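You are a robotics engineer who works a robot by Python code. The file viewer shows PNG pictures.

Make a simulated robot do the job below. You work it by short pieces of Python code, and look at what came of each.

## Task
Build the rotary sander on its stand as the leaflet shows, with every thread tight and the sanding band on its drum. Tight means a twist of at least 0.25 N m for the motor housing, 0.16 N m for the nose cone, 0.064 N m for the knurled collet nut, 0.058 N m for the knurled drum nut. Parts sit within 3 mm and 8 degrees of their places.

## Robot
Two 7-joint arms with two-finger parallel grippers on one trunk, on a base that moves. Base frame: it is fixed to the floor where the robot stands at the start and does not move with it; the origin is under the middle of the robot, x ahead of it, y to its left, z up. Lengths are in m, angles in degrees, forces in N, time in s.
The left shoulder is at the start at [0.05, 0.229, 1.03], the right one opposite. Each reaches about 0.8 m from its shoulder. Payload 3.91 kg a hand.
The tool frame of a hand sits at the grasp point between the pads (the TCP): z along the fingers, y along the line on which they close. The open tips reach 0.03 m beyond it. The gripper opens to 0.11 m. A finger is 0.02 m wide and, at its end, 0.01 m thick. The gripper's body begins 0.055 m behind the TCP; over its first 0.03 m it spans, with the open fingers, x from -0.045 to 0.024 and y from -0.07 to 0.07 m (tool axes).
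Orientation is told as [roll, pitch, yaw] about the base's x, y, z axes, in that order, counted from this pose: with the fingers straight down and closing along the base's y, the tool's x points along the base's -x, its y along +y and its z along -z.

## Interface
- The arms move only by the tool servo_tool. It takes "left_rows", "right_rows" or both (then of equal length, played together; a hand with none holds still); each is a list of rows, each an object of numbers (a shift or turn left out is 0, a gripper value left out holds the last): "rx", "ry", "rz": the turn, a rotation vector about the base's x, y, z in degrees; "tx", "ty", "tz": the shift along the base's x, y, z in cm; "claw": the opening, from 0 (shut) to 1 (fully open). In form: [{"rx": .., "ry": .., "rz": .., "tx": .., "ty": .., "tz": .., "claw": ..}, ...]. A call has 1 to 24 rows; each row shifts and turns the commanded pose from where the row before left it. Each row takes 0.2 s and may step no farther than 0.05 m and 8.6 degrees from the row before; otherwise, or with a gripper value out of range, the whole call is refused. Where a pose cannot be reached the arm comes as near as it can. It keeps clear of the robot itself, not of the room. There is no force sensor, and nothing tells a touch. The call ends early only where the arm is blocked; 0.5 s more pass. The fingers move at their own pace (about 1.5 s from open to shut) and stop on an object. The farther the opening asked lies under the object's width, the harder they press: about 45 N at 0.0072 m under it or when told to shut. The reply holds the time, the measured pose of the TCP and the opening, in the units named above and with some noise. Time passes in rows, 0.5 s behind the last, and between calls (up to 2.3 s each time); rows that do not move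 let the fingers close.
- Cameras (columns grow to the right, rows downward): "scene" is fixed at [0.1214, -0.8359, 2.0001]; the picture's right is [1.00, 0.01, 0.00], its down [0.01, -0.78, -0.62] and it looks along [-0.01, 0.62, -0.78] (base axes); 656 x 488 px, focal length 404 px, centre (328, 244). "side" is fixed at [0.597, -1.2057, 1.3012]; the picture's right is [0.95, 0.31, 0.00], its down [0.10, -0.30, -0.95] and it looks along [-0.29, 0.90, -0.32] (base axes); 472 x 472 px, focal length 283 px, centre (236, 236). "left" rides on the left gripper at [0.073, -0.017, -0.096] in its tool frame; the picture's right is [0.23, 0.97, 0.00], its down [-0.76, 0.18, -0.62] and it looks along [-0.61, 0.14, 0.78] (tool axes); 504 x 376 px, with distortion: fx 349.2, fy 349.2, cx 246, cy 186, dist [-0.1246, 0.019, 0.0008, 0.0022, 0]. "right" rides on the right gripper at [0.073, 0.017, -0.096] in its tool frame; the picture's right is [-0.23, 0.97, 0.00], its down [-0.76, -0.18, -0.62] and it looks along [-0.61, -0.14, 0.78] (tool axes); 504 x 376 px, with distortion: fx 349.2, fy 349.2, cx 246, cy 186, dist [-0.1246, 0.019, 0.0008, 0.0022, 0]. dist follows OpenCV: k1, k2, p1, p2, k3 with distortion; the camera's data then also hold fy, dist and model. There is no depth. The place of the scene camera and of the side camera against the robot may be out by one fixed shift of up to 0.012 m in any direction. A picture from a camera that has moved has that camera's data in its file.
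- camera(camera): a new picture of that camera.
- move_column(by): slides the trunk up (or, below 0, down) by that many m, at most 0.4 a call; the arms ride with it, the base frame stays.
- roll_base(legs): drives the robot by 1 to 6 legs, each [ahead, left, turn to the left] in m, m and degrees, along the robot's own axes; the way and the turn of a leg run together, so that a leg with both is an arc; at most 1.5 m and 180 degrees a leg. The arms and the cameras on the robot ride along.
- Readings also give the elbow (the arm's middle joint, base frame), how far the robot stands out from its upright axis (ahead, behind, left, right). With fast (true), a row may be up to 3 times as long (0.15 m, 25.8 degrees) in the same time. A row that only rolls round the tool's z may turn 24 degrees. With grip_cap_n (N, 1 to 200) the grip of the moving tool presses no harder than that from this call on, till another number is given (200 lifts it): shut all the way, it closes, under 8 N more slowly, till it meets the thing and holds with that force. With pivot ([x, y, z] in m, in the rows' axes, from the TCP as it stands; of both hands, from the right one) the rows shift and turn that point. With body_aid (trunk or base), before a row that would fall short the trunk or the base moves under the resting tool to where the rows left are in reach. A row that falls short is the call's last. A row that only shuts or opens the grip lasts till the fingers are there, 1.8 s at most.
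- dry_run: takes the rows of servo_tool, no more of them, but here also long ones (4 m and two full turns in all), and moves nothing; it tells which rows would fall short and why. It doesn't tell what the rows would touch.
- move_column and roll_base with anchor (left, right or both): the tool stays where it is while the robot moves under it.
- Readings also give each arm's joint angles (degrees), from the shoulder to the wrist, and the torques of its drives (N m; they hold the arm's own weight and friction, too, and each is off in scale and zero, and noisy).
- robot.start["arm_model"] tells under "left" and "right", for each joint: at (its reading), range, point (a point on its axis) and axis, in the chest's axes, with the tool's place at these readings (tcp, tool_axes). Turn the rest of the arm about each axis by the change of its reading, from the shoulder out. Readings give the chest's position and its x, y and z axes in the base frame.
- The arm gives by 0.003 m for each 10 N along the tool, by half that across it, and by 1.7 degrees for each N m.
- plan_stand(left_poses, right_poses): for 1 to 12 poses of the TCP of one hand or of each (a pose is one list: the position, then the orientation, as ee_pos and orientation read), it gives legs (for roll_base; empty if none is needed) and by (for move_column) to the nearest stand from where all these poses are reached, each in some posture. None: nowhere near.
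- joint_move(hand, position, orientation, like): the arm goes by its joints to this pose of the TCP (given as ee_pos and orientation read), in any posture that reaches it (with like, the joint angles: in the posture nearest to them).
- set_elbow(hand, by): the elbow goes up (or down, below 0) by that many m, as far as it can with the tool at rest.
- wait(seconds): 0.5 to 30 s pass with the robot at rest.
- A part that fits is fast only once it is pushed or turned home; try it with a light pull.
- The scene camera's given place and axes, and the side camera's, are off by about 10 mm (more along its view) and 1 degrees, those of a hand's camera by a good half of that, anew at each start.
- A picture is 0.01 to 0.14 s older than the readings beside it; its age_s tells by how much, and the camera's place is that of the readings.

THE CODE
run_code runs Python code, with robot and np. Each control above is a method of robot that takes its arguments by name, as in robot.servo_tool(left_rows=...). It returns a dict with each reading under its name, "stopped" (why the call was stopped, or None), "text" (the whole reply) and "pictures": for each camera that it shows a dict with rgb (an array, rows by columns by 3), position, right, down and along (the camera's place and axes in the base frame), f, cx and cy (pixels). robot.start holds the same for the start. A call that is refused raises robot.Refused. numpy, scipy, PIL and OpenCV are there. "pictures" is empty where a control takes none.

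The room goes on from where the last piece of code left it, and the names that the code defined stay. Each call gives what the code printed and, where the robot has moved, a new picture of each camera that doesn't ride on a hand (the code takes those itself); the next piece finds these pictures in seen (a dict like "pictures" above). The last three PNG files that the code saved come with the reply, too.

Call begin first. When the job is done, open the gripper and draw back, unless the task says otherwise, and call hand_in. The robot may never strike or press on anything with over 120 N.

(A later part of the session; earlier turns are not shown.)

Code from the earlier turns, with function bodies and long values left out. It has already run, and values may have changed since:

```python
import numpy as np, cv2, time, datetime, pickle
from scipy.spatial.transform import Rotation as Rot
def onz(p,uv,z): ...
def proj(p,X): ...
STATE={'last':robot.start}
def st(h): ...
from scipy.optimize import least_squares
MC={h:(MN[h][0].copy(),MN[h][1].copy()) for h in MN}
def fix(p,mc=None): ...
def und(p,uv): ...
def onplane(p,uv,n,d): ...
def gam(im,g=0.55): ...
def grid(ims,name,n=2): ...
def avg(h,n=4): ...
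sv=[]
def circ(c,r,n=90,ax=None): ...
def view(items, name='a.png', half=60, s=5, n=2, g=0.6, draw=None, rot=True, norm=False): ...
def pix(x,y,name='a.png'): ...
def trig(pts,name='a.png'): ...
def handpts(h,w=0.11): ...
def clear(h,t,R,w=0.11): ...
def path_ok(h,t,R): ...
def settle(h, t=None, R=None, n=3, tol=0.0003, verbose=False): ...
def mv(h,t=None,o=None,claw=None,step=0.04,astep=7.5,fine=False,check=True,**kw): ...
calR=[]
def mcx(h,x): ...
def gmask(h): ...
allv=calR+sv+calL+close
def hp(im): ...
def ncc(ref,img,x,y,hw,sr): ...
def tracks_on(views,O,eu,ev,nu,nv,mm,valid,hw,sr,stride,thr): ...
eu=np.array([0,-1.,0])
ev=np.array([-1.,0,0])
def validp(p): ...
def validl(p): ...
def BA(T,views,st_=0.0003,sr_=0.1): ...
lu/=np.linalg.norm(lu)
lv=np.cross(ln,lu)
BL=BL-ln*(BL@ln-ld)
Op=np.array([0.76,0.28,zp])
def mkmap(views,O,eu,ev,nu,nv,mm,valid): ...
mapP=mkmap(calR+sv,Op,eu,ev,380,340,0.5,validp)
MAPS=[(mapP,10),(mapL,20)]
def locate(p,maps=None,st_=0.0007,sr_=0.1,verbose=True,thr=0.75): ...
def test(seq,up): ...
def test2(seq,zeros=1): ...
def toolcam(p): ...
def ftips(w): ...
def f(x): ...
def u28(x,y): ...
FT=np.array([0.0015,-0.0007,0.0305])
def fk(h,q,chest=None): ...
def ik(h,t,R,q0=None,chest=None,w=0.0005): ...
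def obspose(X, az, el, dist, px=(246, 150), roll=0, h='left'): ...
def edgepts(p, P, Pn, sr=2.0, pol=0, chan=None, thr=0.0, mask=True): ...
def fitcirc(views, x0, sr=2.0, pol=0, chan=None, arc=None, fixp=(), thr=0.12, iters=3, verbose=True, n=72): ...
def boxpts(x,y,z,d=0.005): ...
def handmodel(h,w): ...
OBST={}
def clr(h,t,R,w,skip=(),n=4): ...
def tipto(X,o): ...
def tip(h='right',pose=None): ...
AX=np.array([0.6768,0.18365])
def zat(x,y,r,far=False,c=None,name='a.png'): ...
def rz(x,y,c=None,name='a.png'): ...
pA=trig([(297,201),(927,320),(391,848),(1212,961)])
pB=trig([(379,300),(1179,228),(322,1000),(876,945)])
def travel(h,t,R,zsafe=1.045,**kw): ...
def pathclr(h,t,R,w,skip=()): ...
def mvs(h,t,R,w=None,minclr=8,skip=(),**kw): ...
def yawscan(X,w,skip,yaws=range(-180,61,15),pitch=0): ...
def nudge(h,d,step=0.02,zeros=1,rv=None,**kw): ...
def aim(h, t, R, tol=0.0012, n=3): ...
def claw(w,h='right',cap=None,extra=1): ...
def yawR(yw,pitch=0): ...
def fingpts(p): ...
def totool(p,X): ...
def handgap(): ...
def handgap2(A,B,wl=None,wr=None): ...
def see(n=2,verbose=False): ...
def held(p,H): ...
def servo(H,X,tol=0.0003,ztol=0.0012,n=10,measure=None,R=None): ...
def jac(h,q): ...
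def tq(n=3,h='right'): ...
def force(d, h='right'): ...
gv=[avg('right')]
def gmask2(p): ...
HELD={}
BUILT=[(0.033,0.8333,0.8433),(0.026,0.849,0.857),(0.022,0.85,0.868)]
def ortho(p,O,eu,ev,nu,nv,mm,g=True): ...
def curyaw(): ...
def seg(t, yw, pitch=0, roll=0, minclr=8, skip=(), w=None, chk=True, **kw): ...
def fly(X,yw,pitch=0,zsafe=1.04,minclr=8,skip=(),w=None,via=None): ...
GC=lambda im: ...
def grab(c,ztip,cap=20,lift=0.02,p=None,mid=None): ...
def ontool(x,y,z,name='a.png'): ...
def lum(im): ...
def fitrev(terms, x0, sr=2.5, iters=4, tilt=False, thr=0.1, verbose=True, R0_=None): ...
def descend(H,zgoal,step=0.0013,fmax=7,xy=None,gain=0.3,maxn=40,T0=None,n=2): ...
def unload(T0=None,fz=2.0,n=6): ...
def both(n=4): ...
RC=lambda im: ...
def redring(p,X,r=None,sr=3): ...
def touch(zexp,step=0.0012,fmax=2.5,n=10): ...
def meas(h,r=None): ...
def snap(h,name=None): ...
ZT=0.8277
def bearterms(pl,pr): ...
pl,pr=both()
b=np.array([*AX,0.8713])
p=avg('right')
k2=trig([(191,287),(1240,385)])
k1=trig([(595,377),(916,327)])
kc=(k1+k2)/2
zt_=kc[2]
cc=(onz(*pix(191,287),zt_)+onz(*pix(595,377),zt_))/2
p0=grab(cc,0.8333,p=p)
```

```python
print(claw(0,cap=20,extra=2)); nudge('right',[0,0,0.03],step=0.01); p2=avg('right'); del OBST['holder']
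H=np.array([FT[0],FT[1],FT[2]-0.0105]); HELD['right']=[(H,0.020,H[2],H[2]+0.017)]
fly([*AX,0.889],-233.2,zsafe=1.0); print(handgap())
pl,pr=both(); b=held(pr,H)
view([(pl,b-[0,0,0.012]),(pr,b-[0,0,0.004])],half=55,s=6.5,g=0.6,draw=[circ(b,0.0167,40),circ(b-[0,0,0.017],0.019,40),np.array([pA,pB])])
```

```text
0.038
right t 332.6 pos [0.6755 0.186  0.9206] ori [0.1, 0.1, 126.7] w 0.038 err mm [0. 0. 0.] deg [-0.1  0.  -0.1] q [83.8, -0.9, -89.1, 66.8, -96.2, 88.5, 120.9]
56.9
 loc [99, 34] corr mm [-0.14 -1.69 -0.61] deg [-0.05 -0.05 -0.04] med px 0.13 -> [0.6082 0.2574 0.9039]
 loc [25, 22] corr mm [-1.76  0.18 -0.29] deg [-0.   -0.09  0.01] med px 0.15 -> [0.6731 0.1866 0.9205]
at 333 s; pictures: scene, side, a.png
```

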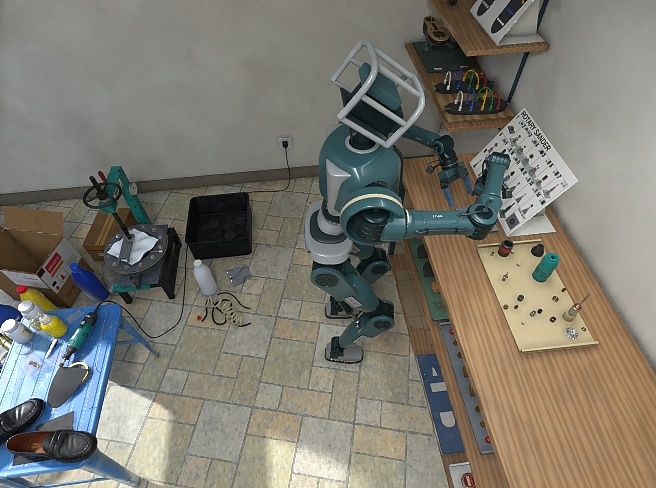

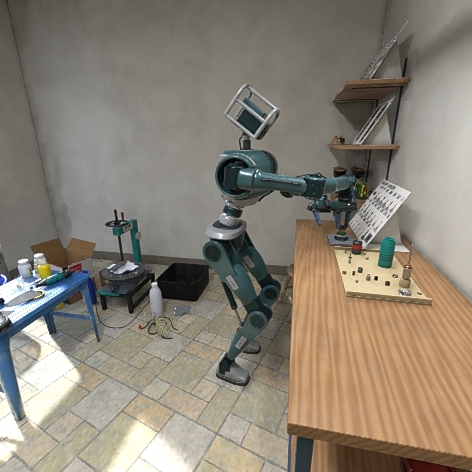

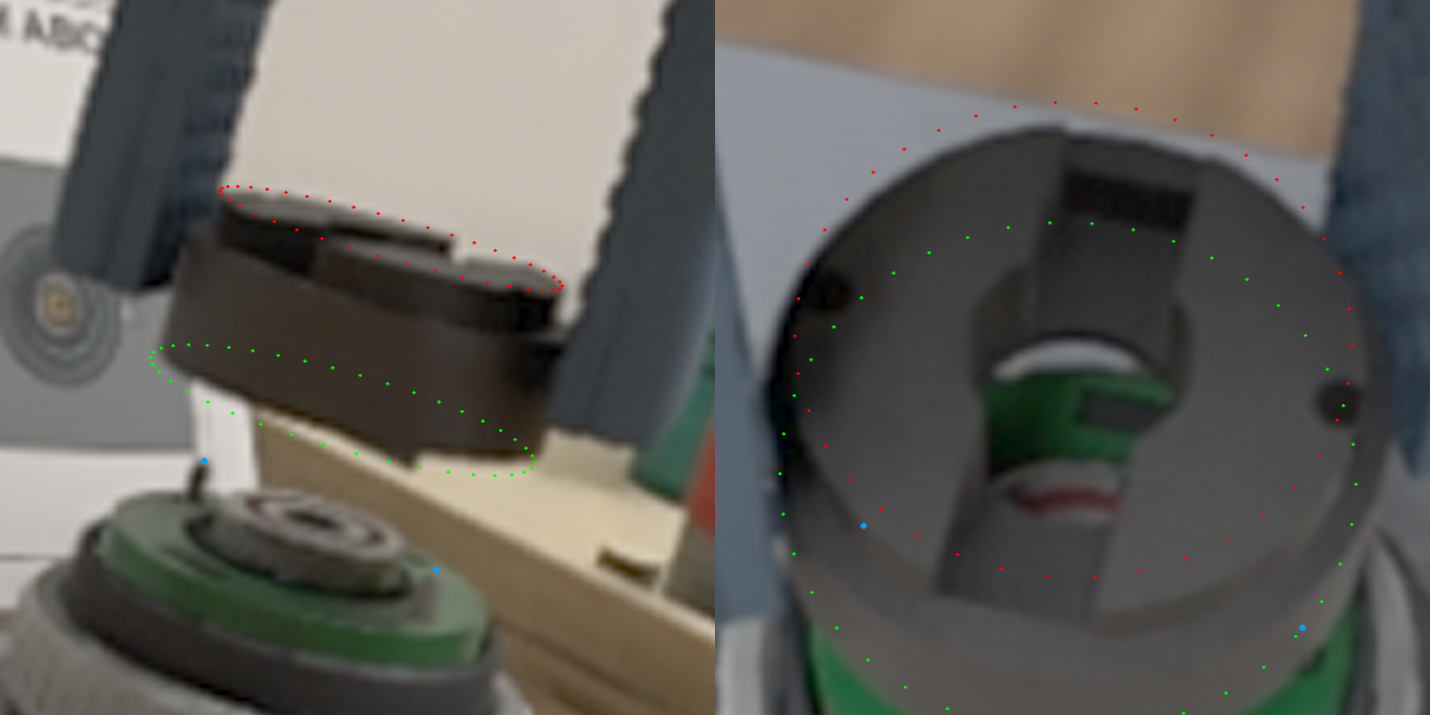

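```python
z=b[2]-0.001
for i in range(3):
    h1=onz(*pix(829,292),z); h2=onz(*pix(1337,402),z); cc=(h1+h2)/2; z=np.mean([zat(430,273,0.0168,c=cc),zat(500,288,0.0168,c=cc)])
print(cc,np.linalg.norm(h1-h2),np.degrees(np.arctan2(*(h1-h2)[1::-1])),'shoulder',zat(400,308,0.0195,c=cc),'bottom',zat(300,420,0.0195,c=cc),zat(470,455,0.0195,c=cc),'sides',rz(165,340,cc),rz(546,440,cc))
x=fitrev([(pl,'c',-0.0145,0.0195,(0,70),0),(pl,'s',(-0.014,-0.011),0.0195,1,0),(pl,'s',(-0.014,-0.011),0.0195,-1,0),(pr,'c',0,0.0067,(60,140),0),(pr,'c',0,0.0168,(120,160),0)],cc,sr=2.5)
view([(pl,b-[0,0,0.012]),(pr,b-[0,0,0.004])],half=55,s=6.5,g=0.6,draw=[circ(cc,0.0168,40),circ(cc-[0,0,0.0145],0.0195,40),circ(cc-[0,0,0.004],0.0195,40),circ(cc,0.0067,20)])
```

```text
[0.6755 0.1846 0.9001] 0.031256282361280155 -170.53379124667154 shoulder 0.89682 bottom 0.88481 0.88519 sides (-18.43, 0.88511) (19.34, 0.88585)
fit [0.6754 0.1852 0.8993] tilt [0. 0.] [(26, -0.0), (12, 0.0), None, (30, -0.31), (14, 0.12)]
at 333 s; pictures: a.png
```

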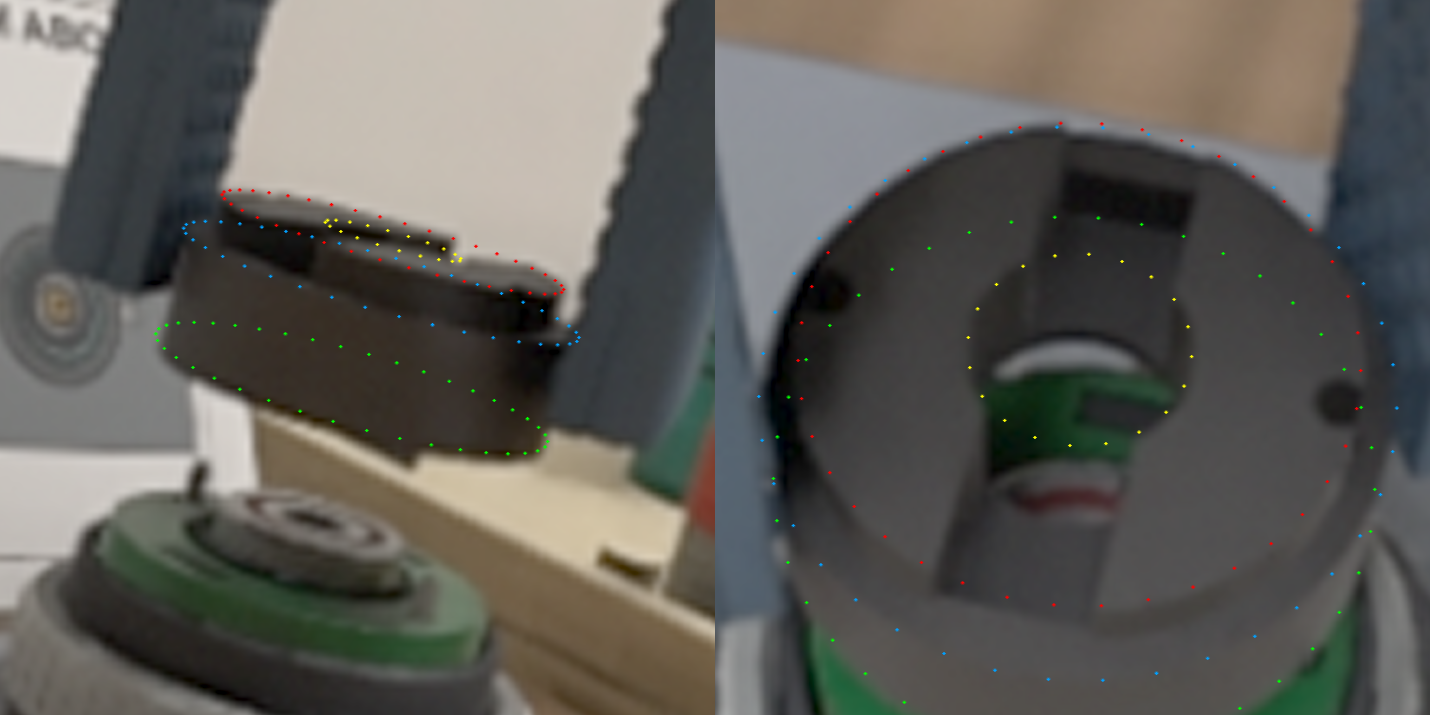

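```python
def azv(a): return np.array([np.cos(np.radians(a)),np.sin(np.radians(a)),0])
c_=cc+0.00035*azv(-68)+0.00015*azv(-133); H=totool(pr,c_); print(H-FT); Hb=H+[0,0,0.015]; HELD['right']=[(H,0.020,H[2],H[2]+0.016)]
p=servo(Hb,[*AX,0.8742])
p=descend(Hb,0.865,fmax=7)
pl,pr=both(); b=held(pr,H)
view([(pl,b-[0,0,0.008]),(pr,b-[0,0,0.003])],half=55,s=5,g=0.6)
```

```text
[ 0.0018  0.0002 -0.01  ]
  err mm [  1.24  -0.51 -10.91] 
  err mm [-0.57  0.17  0.32] 
  err mm [-0.36  0.24 -0.15] 
  err mm [ 0.25 -0.41  0.09] 
  err mm [ 0.63 -0.84 -0.34] 
  err mm [-0.6   0.41 -0.39] 
  err mm [0.08 0.74 1.73] 
  err mm [ 0.2  -0.04 -0.46] 
  at [-0.26  0.34] z 0.8749 lag 0.0 F [0. 0. 0.] w 0.038
  at [-0.19  0.31] z 0.87381 lag 0.2 F [ 0.2  0.1 -0.4] w 0.038
  at [-0.23  0.44] z 0.87234 lag 0.0 F [ 0.3  0.2 -0.6] w 0.038
  at [0.35 0.48] z 0.87107 lag 0.1 F [ 0.2  0.2 -0.2] w 0.038
  at [0.32 0.4 ] z 0.86999 lag 0.3 F [0.1 0.1 0.1] w 0.038
  at [-0.09  0.47] z 0.86862 lag 0.2 F [ 0.1  0.3 -0.2] w 0.038
  at [-0.12 -0.25] z 0.86814 lag 1.0 F [-0.1 -0.6 -1.4] w 0.038
  at [-0.07 -0.3 ] z 0.86813 lag 2.3 F [ 0.3  0.  -4.8] w 0.038
  at [ 0.45 -0.19] z 0.8681 lag 3.6 F [ 1.1  0.3 -7.2] w 0.038
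  blocked
 loc [101, 33] corr mm [-0.25 -1.58 -0.54] deg [-0.05 -0.03 -0.04] med px 0.15 -> [0.6077 0.2573 0.9042]
 loc [24, 19] corr mm [-0.82  0.55  0.07] deg [-0.04 -0.06  0.03] med px 0.2 -> [0.6749 0.1858 0.9036]
at 347 s; pictures: scene, side, a.png
```

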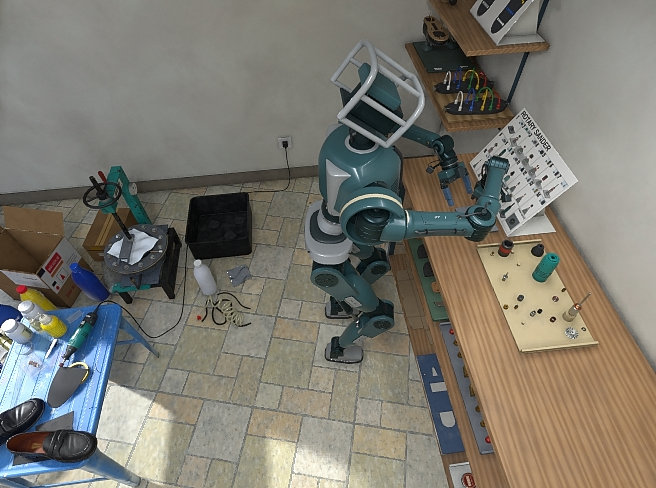

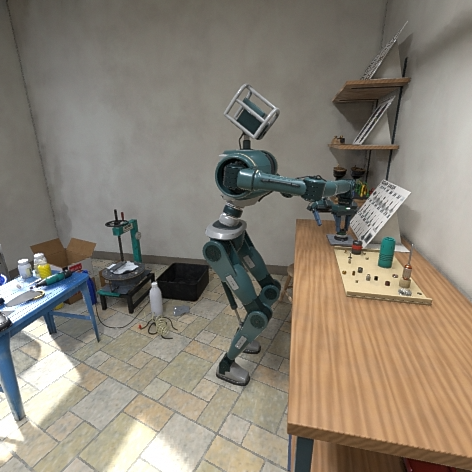

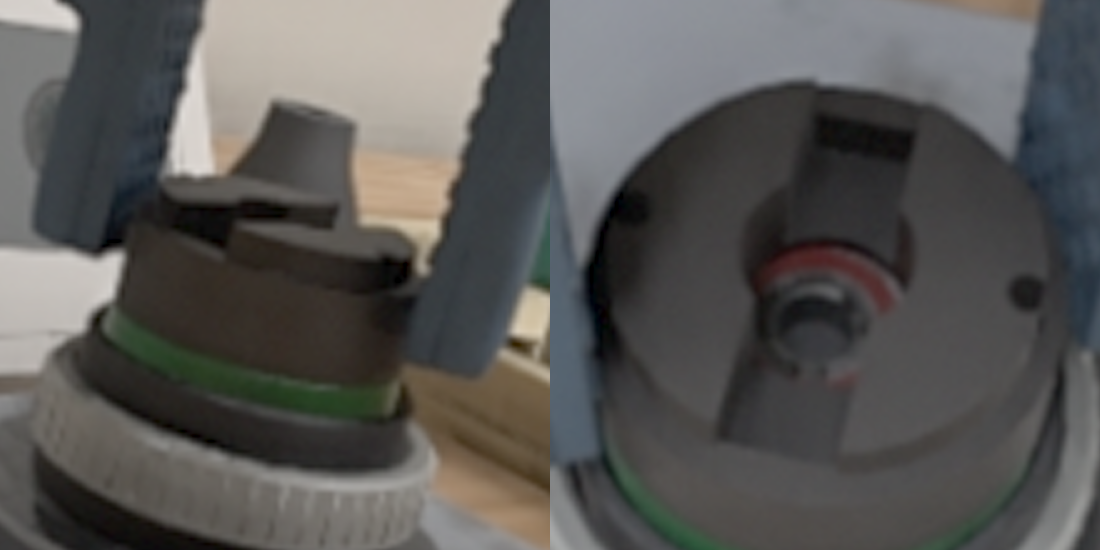

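```python
p=descend(Hb,0.865,fmax=14,T0=STATE['T0'],step=0.0018,gain=0)
unload(); claw(0.05); HELD['right']=[]; BUILT.append((0.0195,0.867,0.883)); nudge('right',[0,0,0.022],step=0.006)
pl,pr=both(); pr1=pr
seg(tipto([*AX,0.897],yawR(-170))[0],-170); pr2=avg('right'); locate(pr2)
seg(tipto([*AX,0.897],yawR(-100))[0],-100); pr3=avg('right'); locate(pr3)
b=np.array([*AX,0.878])
view([(pl,b),(pr1,b),(pr2,b),(pr3,b)],half=50,s=7,g=0.6,norm=True)
```

```text
at [ 0.43 -0.18] z 0.86809 lag 0.0 F [0. 0. 0.] w 0.038
  at [ 0.48 -0.11] z 0.86798 lag 1.7 F [  0.8   0.8 -10.3] w 0.038
  at [ 0.5  -0.12] z 0.86795 lag 3.5 F [  1.1   1.  -14.4] w 0.038
  blocked
  unload F [  1.3   1.1 -14.4]
  unload F [ 0.8  0.6 -8.6]
  unload F [-0.8 -0.3 -4.5]
  unload F [-0.  -0.2 -3.1]
 loc [98, 34] corr mm [-0.26 -1.61 -0.72] deg [-0.06 -0.07  0.  ] med px 0.13 -> [0.6081 0.2574 0.9039]
 loc [26, 27] corr mm [-0.92  0.37  0.74] deg [-0.02 -0.07 -0.02] med px 0.16 -> [0.674  0.1844 0.9247]
 loc [45, 0] corr mm [ 0.57 -0.19 -0.94] deg [-0.05  1.   -0.67] med px 0.19 -> [0.6747 0.1832 0.9274]
 loc [41, 5] corr mm [-0.37 -0.54 -0.94] deg [-0.12 -0.05 -0.03] med px 0.17 -> [0.6777 0.1801 0.9286]
at 361 s; pictures: scene, side, a.png
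```

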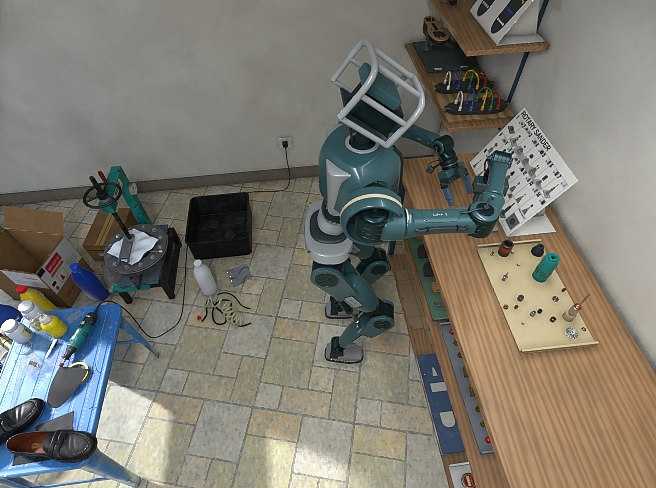

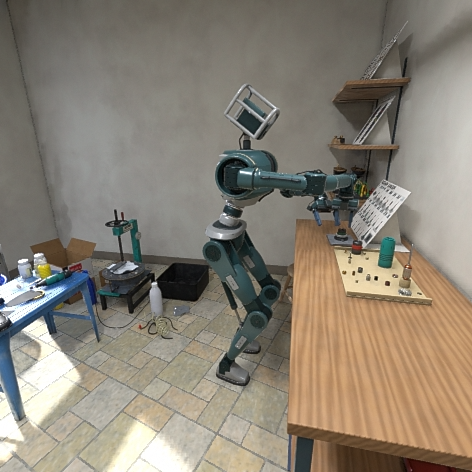

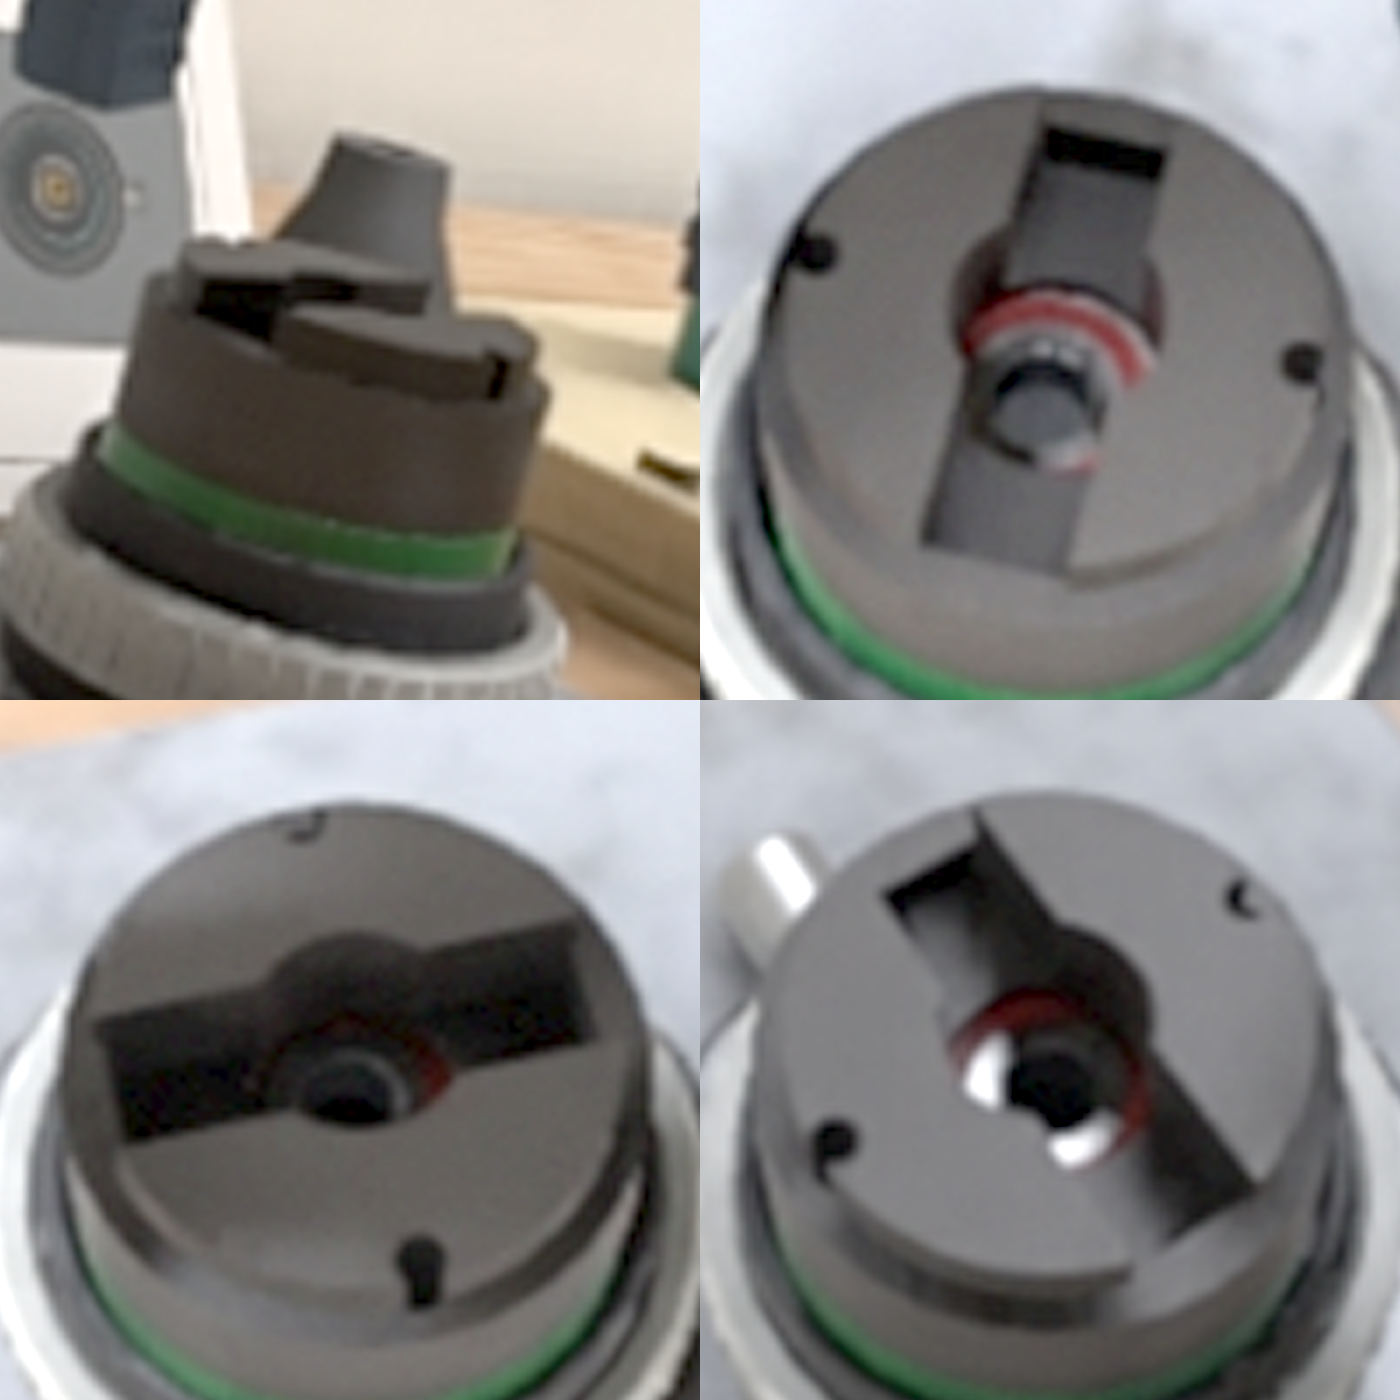

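```python
def locate(p,maps=None,st_=0.0007,sr_=0.08,verbose=True,thr=0.75):
    p.setdefault('tcp0',p['tcp']); p['tcp']=p['tcp0']; X=[];uv=[];cnt=[]
    for M,stride in (maps or MAPS):
        im,m=ortho(p,M['O'],M['eu'],M['ev'],M['nu'],M['nv'],M['mm']); hw,sr=12,7
        m=cv2.erode(((m>0)&M['m']).astype(np.uint8),np.ones((2*hw+3,2*hw+3),np.uint8))>0; I=hp(im); k=0
        for y in range(hw+sr,M['nv']-hw-sr-1,stride):
            for x in range(hw+sr,M['nu']-hw-sr-1,stride):
                if not m[y,x] or M['im'][y-hw:y+hw,x-hw:x+hw].std()<0.008: continue
                r=ncc(M['im'],I,x,y,hw,sr)
                if r and r[2]>thr:
                    X.append(M['O']+(x*M['eu']+y*M['ev'])*M['mm']/1000); uv.append(X[-1]+(r[0]*M['eu']+r[1]*M['ev'])*M['mm']/1000); k+=1
        cnt.append(k)
    if len(X)<6: print('locate: too few',cnt); return None
    X=np.array(X); ob=und(p,proj(fix(p),np.array(uv))); t0,R0_=p['tcp0']; mc=MC[p['cam']]
    w0=np.r_[np.full(cnt[0],1/0.7),np.full(len(X)-cnt[0],1/0.3)]; w=np.ones(len(X))
    def e(d):
        R=Rot.from_rotvec(d[3:]).as_matrix()@R0_; Y=(X-(t0+d[:3]+R@mc[0]))@(R@mc[1]); return (Y[:,:2]/Y[:,2:]-ob)*349
    def f(d): return np.r_[(e(d)*(w0*w)[:,None]).ravel(),d[:3]/st_,np.degrees(d[3:])/sr_]
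    d=np.zeros(6)
    for it in range(5):
        d=least_squares(f,d,x_scale=0.001,max_nfev=4).x; n_=np.linalg.norm(e(d),axis=1); w=1/np.sqrt(1+(n_/0.4)**2)
    p['tcp']=(t0+d[:3],Rot.from_rotvec(d[3:]).as_matrix()@R0_)
    if verbose: print(' loc',cnt,'corr mm',(d[:3]*1000).round(2),'deg',np.degrees(d[3:]).round(2),'med px',np.median(n_).round(2))
    return p['tcp']
for q in (pl,pr1,pr2,pr3): locate(q)
ht_=[trig([(815,252),(420,1255),(835,1140)]),trig([(1300,362),(305,828),(1247,895)])]; cH=np.mean(ht_,0); print(cH,np.degrees(np.arctan2(*(ht_[0]-ht_[1])[1::-1])))
C4=[trig(a) for a in ([(1045,126),(1165,1243)],[(1168,150),(1250,1190)],[(922,545),(885,895)],[(1065,575),(978,843)])]
sa=azv(99.7); sb=azv(9.7)
for c in C4: print(((c-cH)@sa*1000).round(2),((c-cH)@sb*1000).round(2),c[2])
def onvert(x,y,dist,name='a.png'):
    q,uv=pix(x,y,name); return onplane(q,uv,sa,sa@cH+dist)
dd=np.mean([abs((c-cH)@sa) for c in C4]); print(dd,'floor',onvert(1100,168,dd),onvert(945,890,-dd))
OBST['stack']=(*AX,0.027,0.884)
yawscan([0.7143,-0.205,0.836],0.02,['brushB'],range(-270,-10,30))
fly([0.7143,-0.205,0.862],-60,zsafe=0.97,w=0.024); p=avg('right')
view([(p,[0.7143,-0.205,0.837])],half=45,s=9,g=0.8,draw=[fingpts(p)])
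```

```text
loc [98, 34] corr mm [-0.23 -1.58 -0.64] deg [-0.05 -0.05 -0.02] med px 0.25
 loc [26, 27] corr mm [-0.73  0.45  0.69] deg [-0.   -0.   -0.01] med px 0.26
 loc [45, 0] corr mm [-0.27 -0.55 -0.39] deg [-0.03  0.01 -0.06] med px 0.66
 loc [41, 5] corr mm [-0.37 -0.67 -0.74] deg [-0.02 -0.01 -0.02] med px 0.38
[0.6812 0.1841 0.8793] res mm [20.22  9.84 10.78]
[0.6785 0.1831 0.9005] res mm [15.73  5.16 12.73]
[0.6799 0.1836 0.8899] 20.698523389012404
[0.6728 0.1985 0.8786] res mm [2.69 2.69]
[0.6748 0.199  0.8828] res mm [4.35 4.35]
[0.6787 0.1681 0.878 ] res mm [3.57 3.57]
[0.6801 0.1693 0.8819] res mm [4.22 4.22]
15.9 -4.41 0.8785622757641884
16.06 -2.4 0.8827612006845732
-15.05 -3.73 0.8779700088429949
-14.1 -2.15 0.8818602363557524
0.015277440922763428 floor [0.6745 0.1982 0.8771] [0.6776 0.1677 0.8741]
-270 [(2.8, 'fing', 'dnut'), (13.4, 'fing', 'cnut'), (17.7, 'fing', 'chuck')] ik 0.0 [ 80.  50. -93.  78. -94.  79. 119.]
-240 [(1.5, 'fing', 'dnut'), (7.9, 'fing', 'cnut'), (26.0, 'fing', 'chuck')] ik 0.0 [ 80.  50. -93.  78. -94.  79.  89.]
-210 [(10.0, 'fing', 'cnut'), (10.6, 'fing', 'dnut'), (30.3, 'fing', 'peg1')] ik 0.0 [ 80.  50. -93.  78. -94.  79.  59.]
-180 [(8.5, 'fing', 'cnut'), (14.2, 'fing', 'dnut'), (28.2, 'fing', 'chuck')] ik 0.0 [ 80.  50. -93.  78. -94.  79.  29.]
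-150 [(7.3, 'fing', 'dnut'), (17.2, 'fing', 'cnut'), (18.5, 'fing', 'chuck')] ik 0.0 [ 80.  50. -93.  78. -94.  79.  -1.]
-120 [(0.5, 'fing', 'dnut'), (19.5, 'fing', 'chuck'), (21.2, 'fing', 'cnut')] ik 0.0 [ 80.  50. -93.  78. -94.  79. -31.]
-90 [(2.8, 'fing', 'dnut'), (13.4, 'fing', 'cnut'), (17.7, 'fing', 'chuck')] ik 0.0 [ 80.  49. -93.  77. -94.  79. -61.]
-60 [(1.5, 'fing', 'dnut'), (7.9, 'fing', 'cnut'), (26.0, 'fing', 'chuck')] ik 0.0 [ 80.  49. -93.  77. -94.  79. -91.]
-30 [(10.0, 'fing', 'cnut'), (10.6, 'fing', 'dnut'), (30.3, 'fing', 'peg1')] ik 0.0 [  80.   49.  -93.   77.  -94.   79. -121.]
right t 369.1 pos [ 0.7157 -0.2053  0.8936] ori [0.0, 0.0, -60.1] w 0.0243 err mm [0. 0. 0.] deg [ 0.   0.  -0.1] q [81.0, 49.9, -88.9, 78.9, -94.6, 83.2, -90.9]
at 369 s; pictures: scene, side, a.png
```

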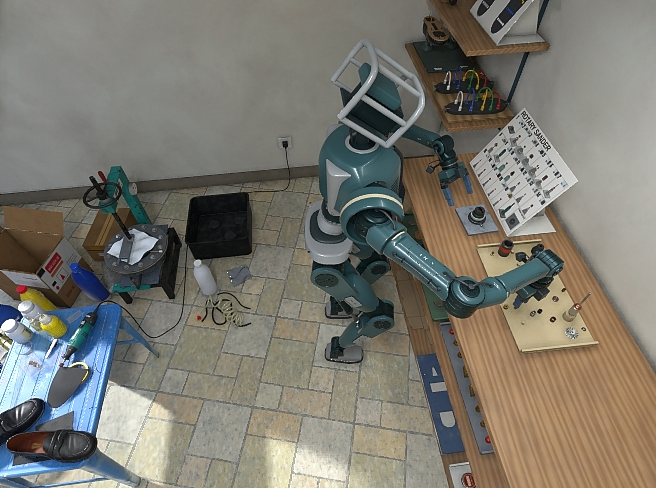

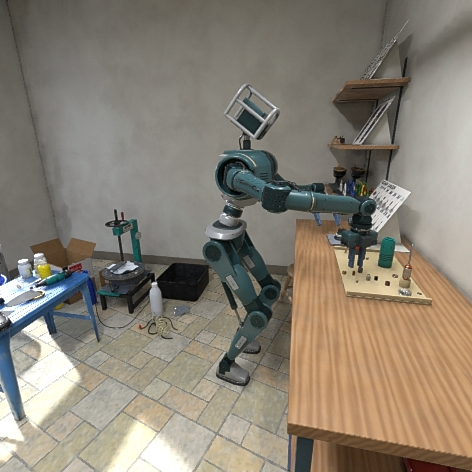

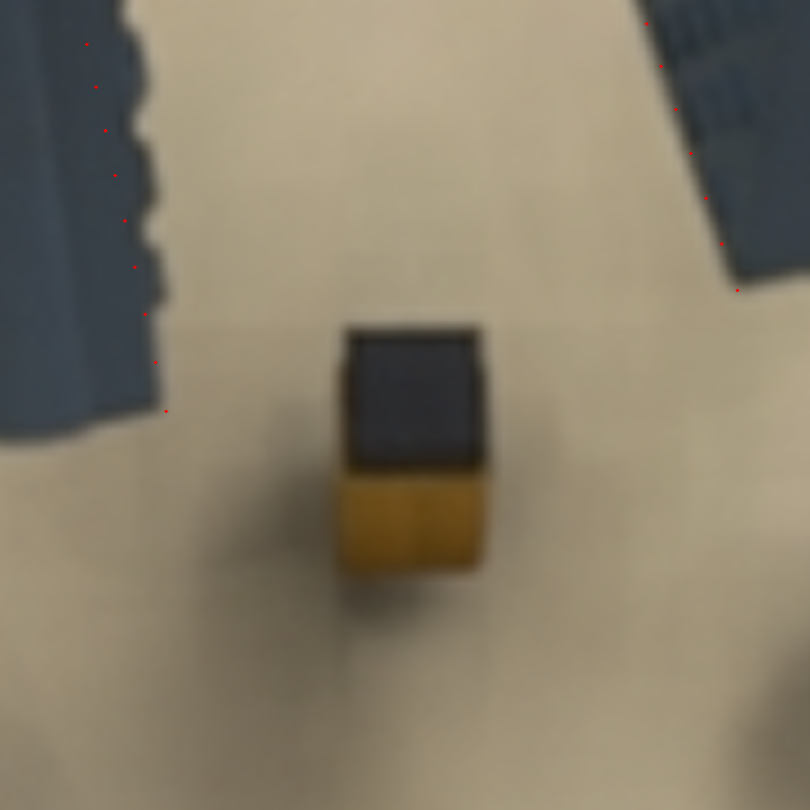

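```python
pB0=p
b=np.array([*AX,0.878])
# same crops as before, with the poses they were drawn with not needed: recompute by matching crop centres
view([(pl,b),(pr1,b),(pr2,b),(pr3,b)],'c.png',half=50,s=7,g=0.6,norm=True)
ims=[]
for q in (pr1,pr2,pr3):
    im,m=ortho(q,mapP['O'],mapP['eu'],mapP['ev'],380,340,0.5); I=hp(im)*(m>0); ims.append(np.clip(128+I*1500,0,255).astype(np.uint8))
ims.append(np.clip(128+mapP['im']*1500*mapP['m'],0,255).astype(np.uint8))
grid(ims,'b.png',2)
```

```text
at 369 s; pictures: c.png, b.png
```

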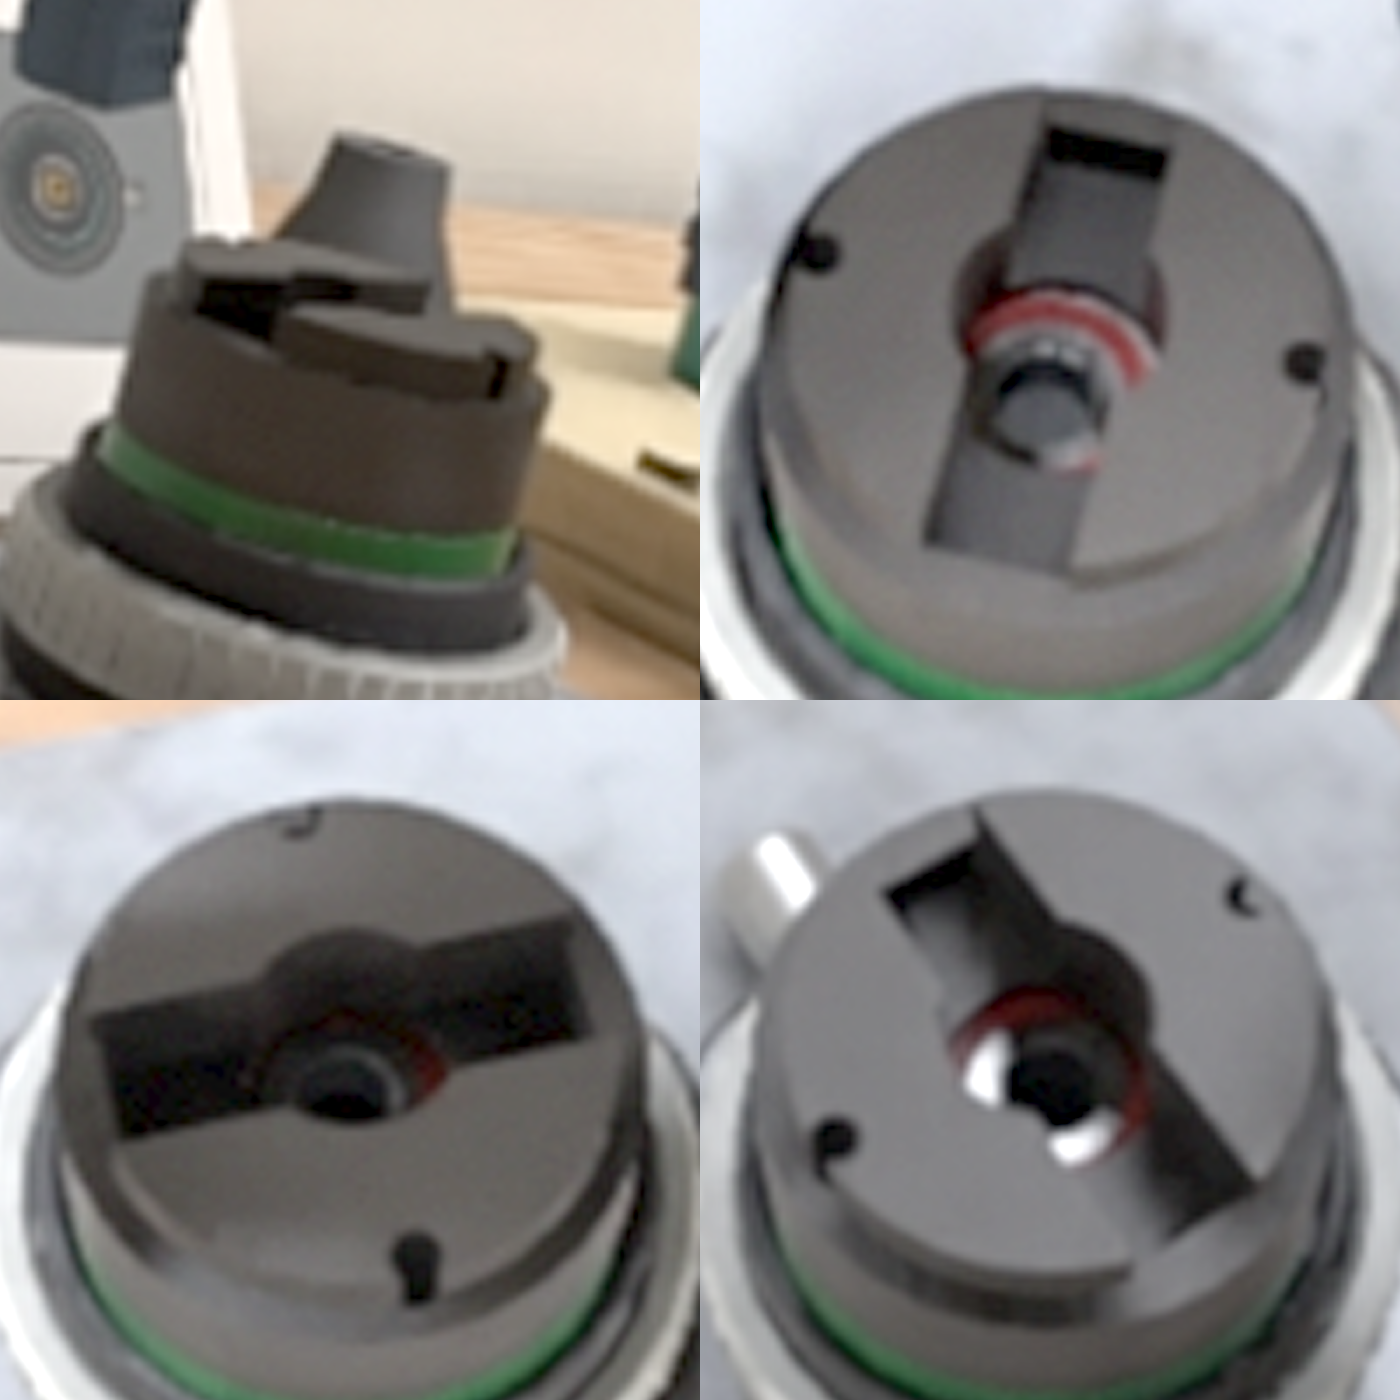

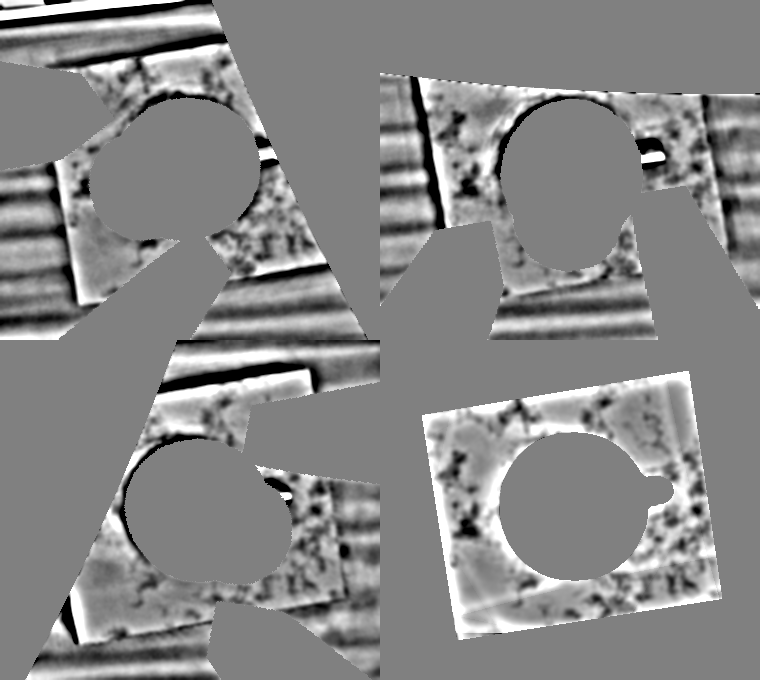

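```python
def hpm(im,m):
    g=np.log(cv2.cvtColor(im,cv2.COLOR_RGB2GRAY).astype(np.float32)+5); m=m.astype(np.float32)
    B=lambda s:cv2.GaussianBlur(g*m,(0,0),s)/(cv2.GaussianBlur(m,(0,0),s)+1e-5)
    return ((B(1.2)-B(5))*m).astype(np.float32)
def mkmap(views,O,eu,ev,nu,nv,mm,valid):
    A=np.zeros((nv,nu));Wt=A.copy(); n=np.cross(eu,ev); Xc=O+(eu*nu+ev*nv)*mm/2000
    for p in views:
        im,m=ortho(p,O,eu,ev,nu,nv,mm); m=cv2.erode(((m>0)&valid(p)).astype(np.uint8),np.ones((5,5),np.uint8))
        c=fix(p)['position']-Xc; w=(abs(c@n)/np.linalg.norm(c)**2)**2*cv2.GaussianBlur(cv2.erode(m,np.ones((9,9),np.uint8)).astype(np.float32),(0,0),3)*m
        A+=hpm(im,m)*w; Wt+=w
    return dict(O=O,eu=eu,ev=ev,nu=nu,nv=nv,mm=mm,im=(A/(Wt+1e-6)).astype(np.float32),m=Wt>0.5)
U,V=np.meshgrid(np.arange(380)*0.0005,np.arange(340)*0.0005); XP=Op+U[...,None]*eu+V[...,None]*ev
Bs=BUILT; BUILT=[]
mapP=mkmap(calR+sv,Op,eu,ev,380,340,0.5,validp); mapL=mkmap(allv,BL+lu*0.007+lv*0.007,lu,lv,810,570,0.5,validl); BUILT=Bs
MAPS=[(mapP,8),(mapL,20)]
def locate(p,maps=None,st_=0.0007,sr_=0.08,verbose=True,thr=0.75):
    p.setdefault('tcp0',p['tcp']); p['tcp']=p['tcp0']; X=[];uv=[];cnt=[]
    for M,stride in (maps or MAPS):
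        im,m=ortho(p,M['O'],M['eu'],M['ev'],M['nu'],M['nv'],M['mm']); hw,sr=11,7
        m=cv2.erode((m>0).astype(np.uint8),np.ones((5,5),np.uint8)).astype(bool)&M['m']; I=hpm(im,m)
        m=cv2.erode(m.astype(np.uint8),np.ones((2*hw+3,2*hw+3),np.uint8))>0; k=0
        for y in range(hw+sr,M['nv']-hw-sr-1,stride):
            for x in range(hw+sr,M['nu']-hw-sr-1,stride):
                if not m[y,x] or M['im'][y-hw:y+hw,x-hw:x+hw].std()<0.008: continue
                r=ncc(M['im'],I,x,y,hw,sr)
                if r and r[2]>thr:
                    X.append(M['O']+(x*M['eu']+y*M['ev'])*M['mm']/1000); uv.append(X[-1]+(r[0]*M['eu']+r[1]*M['ev'])*M['mm']/1000); k+=1
        cnt.append(k)
    if len(X)<6: print('locate: too few',cnt); return None
    X=np.array(X); ob=und(p,proj(fix(p),np.array(uv))); t0,R0_=p['tcp0']; mc=MC[p['cam']]
    w0=np.r_[np.full(cnt[0],1/0.6),np.full(len(X)-cnt[0],1/0.3)]; w=np.ones(len(X))
    def e(d):
        R=Rot.from_rotvec(d[3:]).as_matrix()@R0_; Y=(X-(t0+d[:3]+R@mc[0]))@(R@mc[1]); return (Y[:,:2]/Y[:,2:]-ob)*349
    def f(d): return np.r_[(e(d)*(w0*w)[:,None]).ravel(),d[:3]/st_,np.degrees(d[3:])/sr_]
    d=np.zeros(6)
    for it in range(5):
        d=least_squares(f,d,x_scale=0.001,max_nfev=4).x; n_=np.linalg.norm(e(d),axis=1); w=1/np.sqrt(1+(n_/0.4)**2)
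    p['tcp']=(t0+d[:3],Rot.from_rotvec(d[3:]).as_matrix()@R0_)
    if verbose: print(' loc',cnt,'corr mm',(d[:3]*1000).round(2),'deg',np.degrees(d[3:]).round(2),'med px',np.median(n_).round(2))
    return p['tcp']
for q in (pl,pr1,pr2,pr3): locate(q)
tg=lambda a:trig(a,'c.png')
ht_=[tg([(1302,362),(417,1253),(835,1139)]),tg([(816,252),(299,823),(1247,895)])]; cH=np.mean(ht_,0); print(cH,np.degrees(np.arctan2(*(ht_[0]-ht_[1])[1::-1])))
C4=[tg(a) for a in ([(1047,126),(1252,1190)],[(1170,150),(1165,1243)],[(922,545),(978,843)],[(1066,575),(885,895)])]
for c in C4: print(((c-cH)@sa*1000).round(2),((c-cH)@sb*1000).round(2),c[2])
dd=np.mean([abs((c-cH)@sa) for c in C4]); print(dd,'floor',onvert(1103,169,dd,'c.png'),onvert(945,891,-dd,'c.png'))
# the brush
zb=0.8425; T=[onz(*pix(*a),zb) for a in [(345,327),(481,326),(484,440),(346,440)]]; print(np.mean(T,0),np.linalg.norm(T[0]-T[1]),np.linalg.norm(T[1]-T[2]),np.degrees(np.arctan2(*(T[1]-T[0])[1::-1])))
print(onz(*pix(342,572),ZT),onz(*pix(481,571),ZT))
```

```text
loc [166, 31] corr mm [-0.42 -1.38 -0.56] deg [-0.05 -0.04 -0.04] med px 0.15
 loc [48, 31] corr mm [-0.74  0.39  0.81] deg [-0.02  0.01 -0.01] med px 0.18
 loc [77, 0] corr mm [-0.3  -0.43 -0.32] deg [-0.04  0.03 -0.15] med px 0.37
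 loc [57, 5] corr mm [-0.34 -0.61 -0.7 ] deg [-0.02 -0.01 -0.05] med px 0.17
[0.6926 0.1866 0.8833] res mm [0.25 0.33 0.18]
[0.6618 0.1812 0.8832] res mm [0.38 0.62 0.32]
[0.6772 0.1839 0.8833] 10.011372827951812
[0.6699 0.1983 0.8796] res mm [0.39 0.39]
[0.6774 0.1995 0.8805] res mm [1.27 1.27]
[0.6751 0.1679 0.8788] res mm [0.06 0.06]
[0.6833 0.1695 0.8794] res mm [0.6 0.6]
15.43 -4.81 0.8796159688690568
15.4 2.88 0.880481604704
-15.42 -4.71 0.8788353882270439
-15.17 3.63 0.8794443583613972
0.015356051886210885 floor [0.6742 0.1989 0.8756] [0.6779 0.1684 0.8749]
[ 0.7135 -0.2037  0.8425] 0.007016412178935205 0.006400690145772472 -162.7399294546381
[ 0.7158 -0.1988  0.8277] [ 0.7087 -0.201   0.8277]
at 369 s; pictures: none, as the robot has not moved
```

```python
cb=np.mean(T,0)
seg(tipto([cb[0],cb[1],0.858],yawR(-162.7))[0],-162.7); aim('right',*tipto([cb[0],cb[1],0.858],yawR(-162.7))); p=avg('right',6)
view([(p,[cb[0],cb[1],0.837]),(pB0,[cb[0],cb[1],0.837])],half=25,s=14,g=0.6)
```

```text
at 374 s; pictures: scene, side, a.png
```

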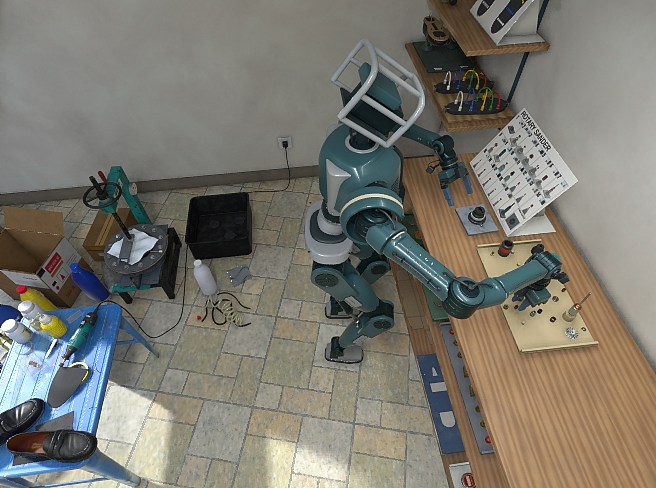

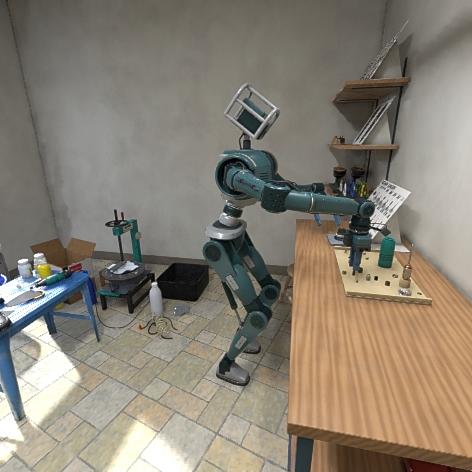

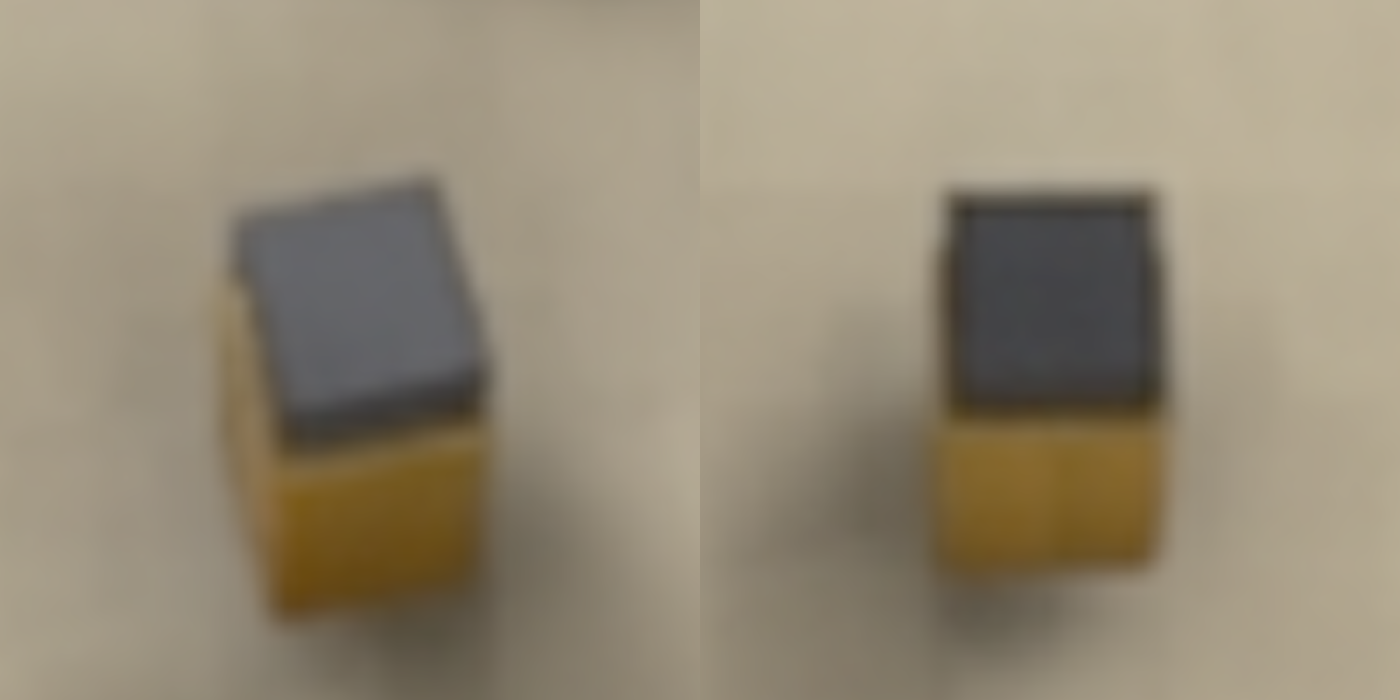

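```python
def quad(pts,z,name='a.png'):
    T=[onz(*pix(*a,name),z) for a in pts]; E=[T[(i+1)%4]-T[i] for i in range(4)]
    ang=[np.degrees(np.arctan2(e[1],e[0]))%90 for e in E]
    print('centre',np.mean(T,0),'sides',[round(np.linalg.norm(e)*1000,2) for e in E],'ang',np.round(ang,1)); return np.mean(T,0),ang
trig([(362,296),(1053,288)])
cb,ang=quad([(230,218),(437,174),(493,368),(283,414)],0.8425); quad([(945,192),(1157,192),(1160,385),(945,385)],0.8425)
b1=onz(*pix(273,627),ZT); b2=onz(*pix(487,578),ZT); print(np.linalg.norm(b1-b2),np.degrees(np.arctan2(*(b1-b2)[1::-1])),(b1+b2)/2-cb)
claw(0.018)
p0=grab(cb,ZT+0.0072,p=p); view([(p0,cb-[0,0,0.005])],half=35,s=10,g=0.6,draw=[fingpts(p0)])
```

```text
[ 0.7137 -0.2036  0.8415] res mm [0.24 0.24]
centre [ 0.7142 -0.2035  0.8425] sides [np.float64(6.84), np.float64(7.03), np.float64(6.77), np.float64(7.03)] ang [17.7 17.2 17.7 17.8]
centre [ 0.7135 -0.2034  0.8425] sides [np.float64(7.03), np.float64(6.95), np.float64(6.95), np.float64(6.94)] ang [16.8 16.2 16.8 16.9]
0.00743306570084143 -72.04349672283111 [ 0.004   0.0013 -0.0148]
tip [ 0.7146 -0.2032  0.8339]
at 377 s; pictures: scene, side, a.png
```

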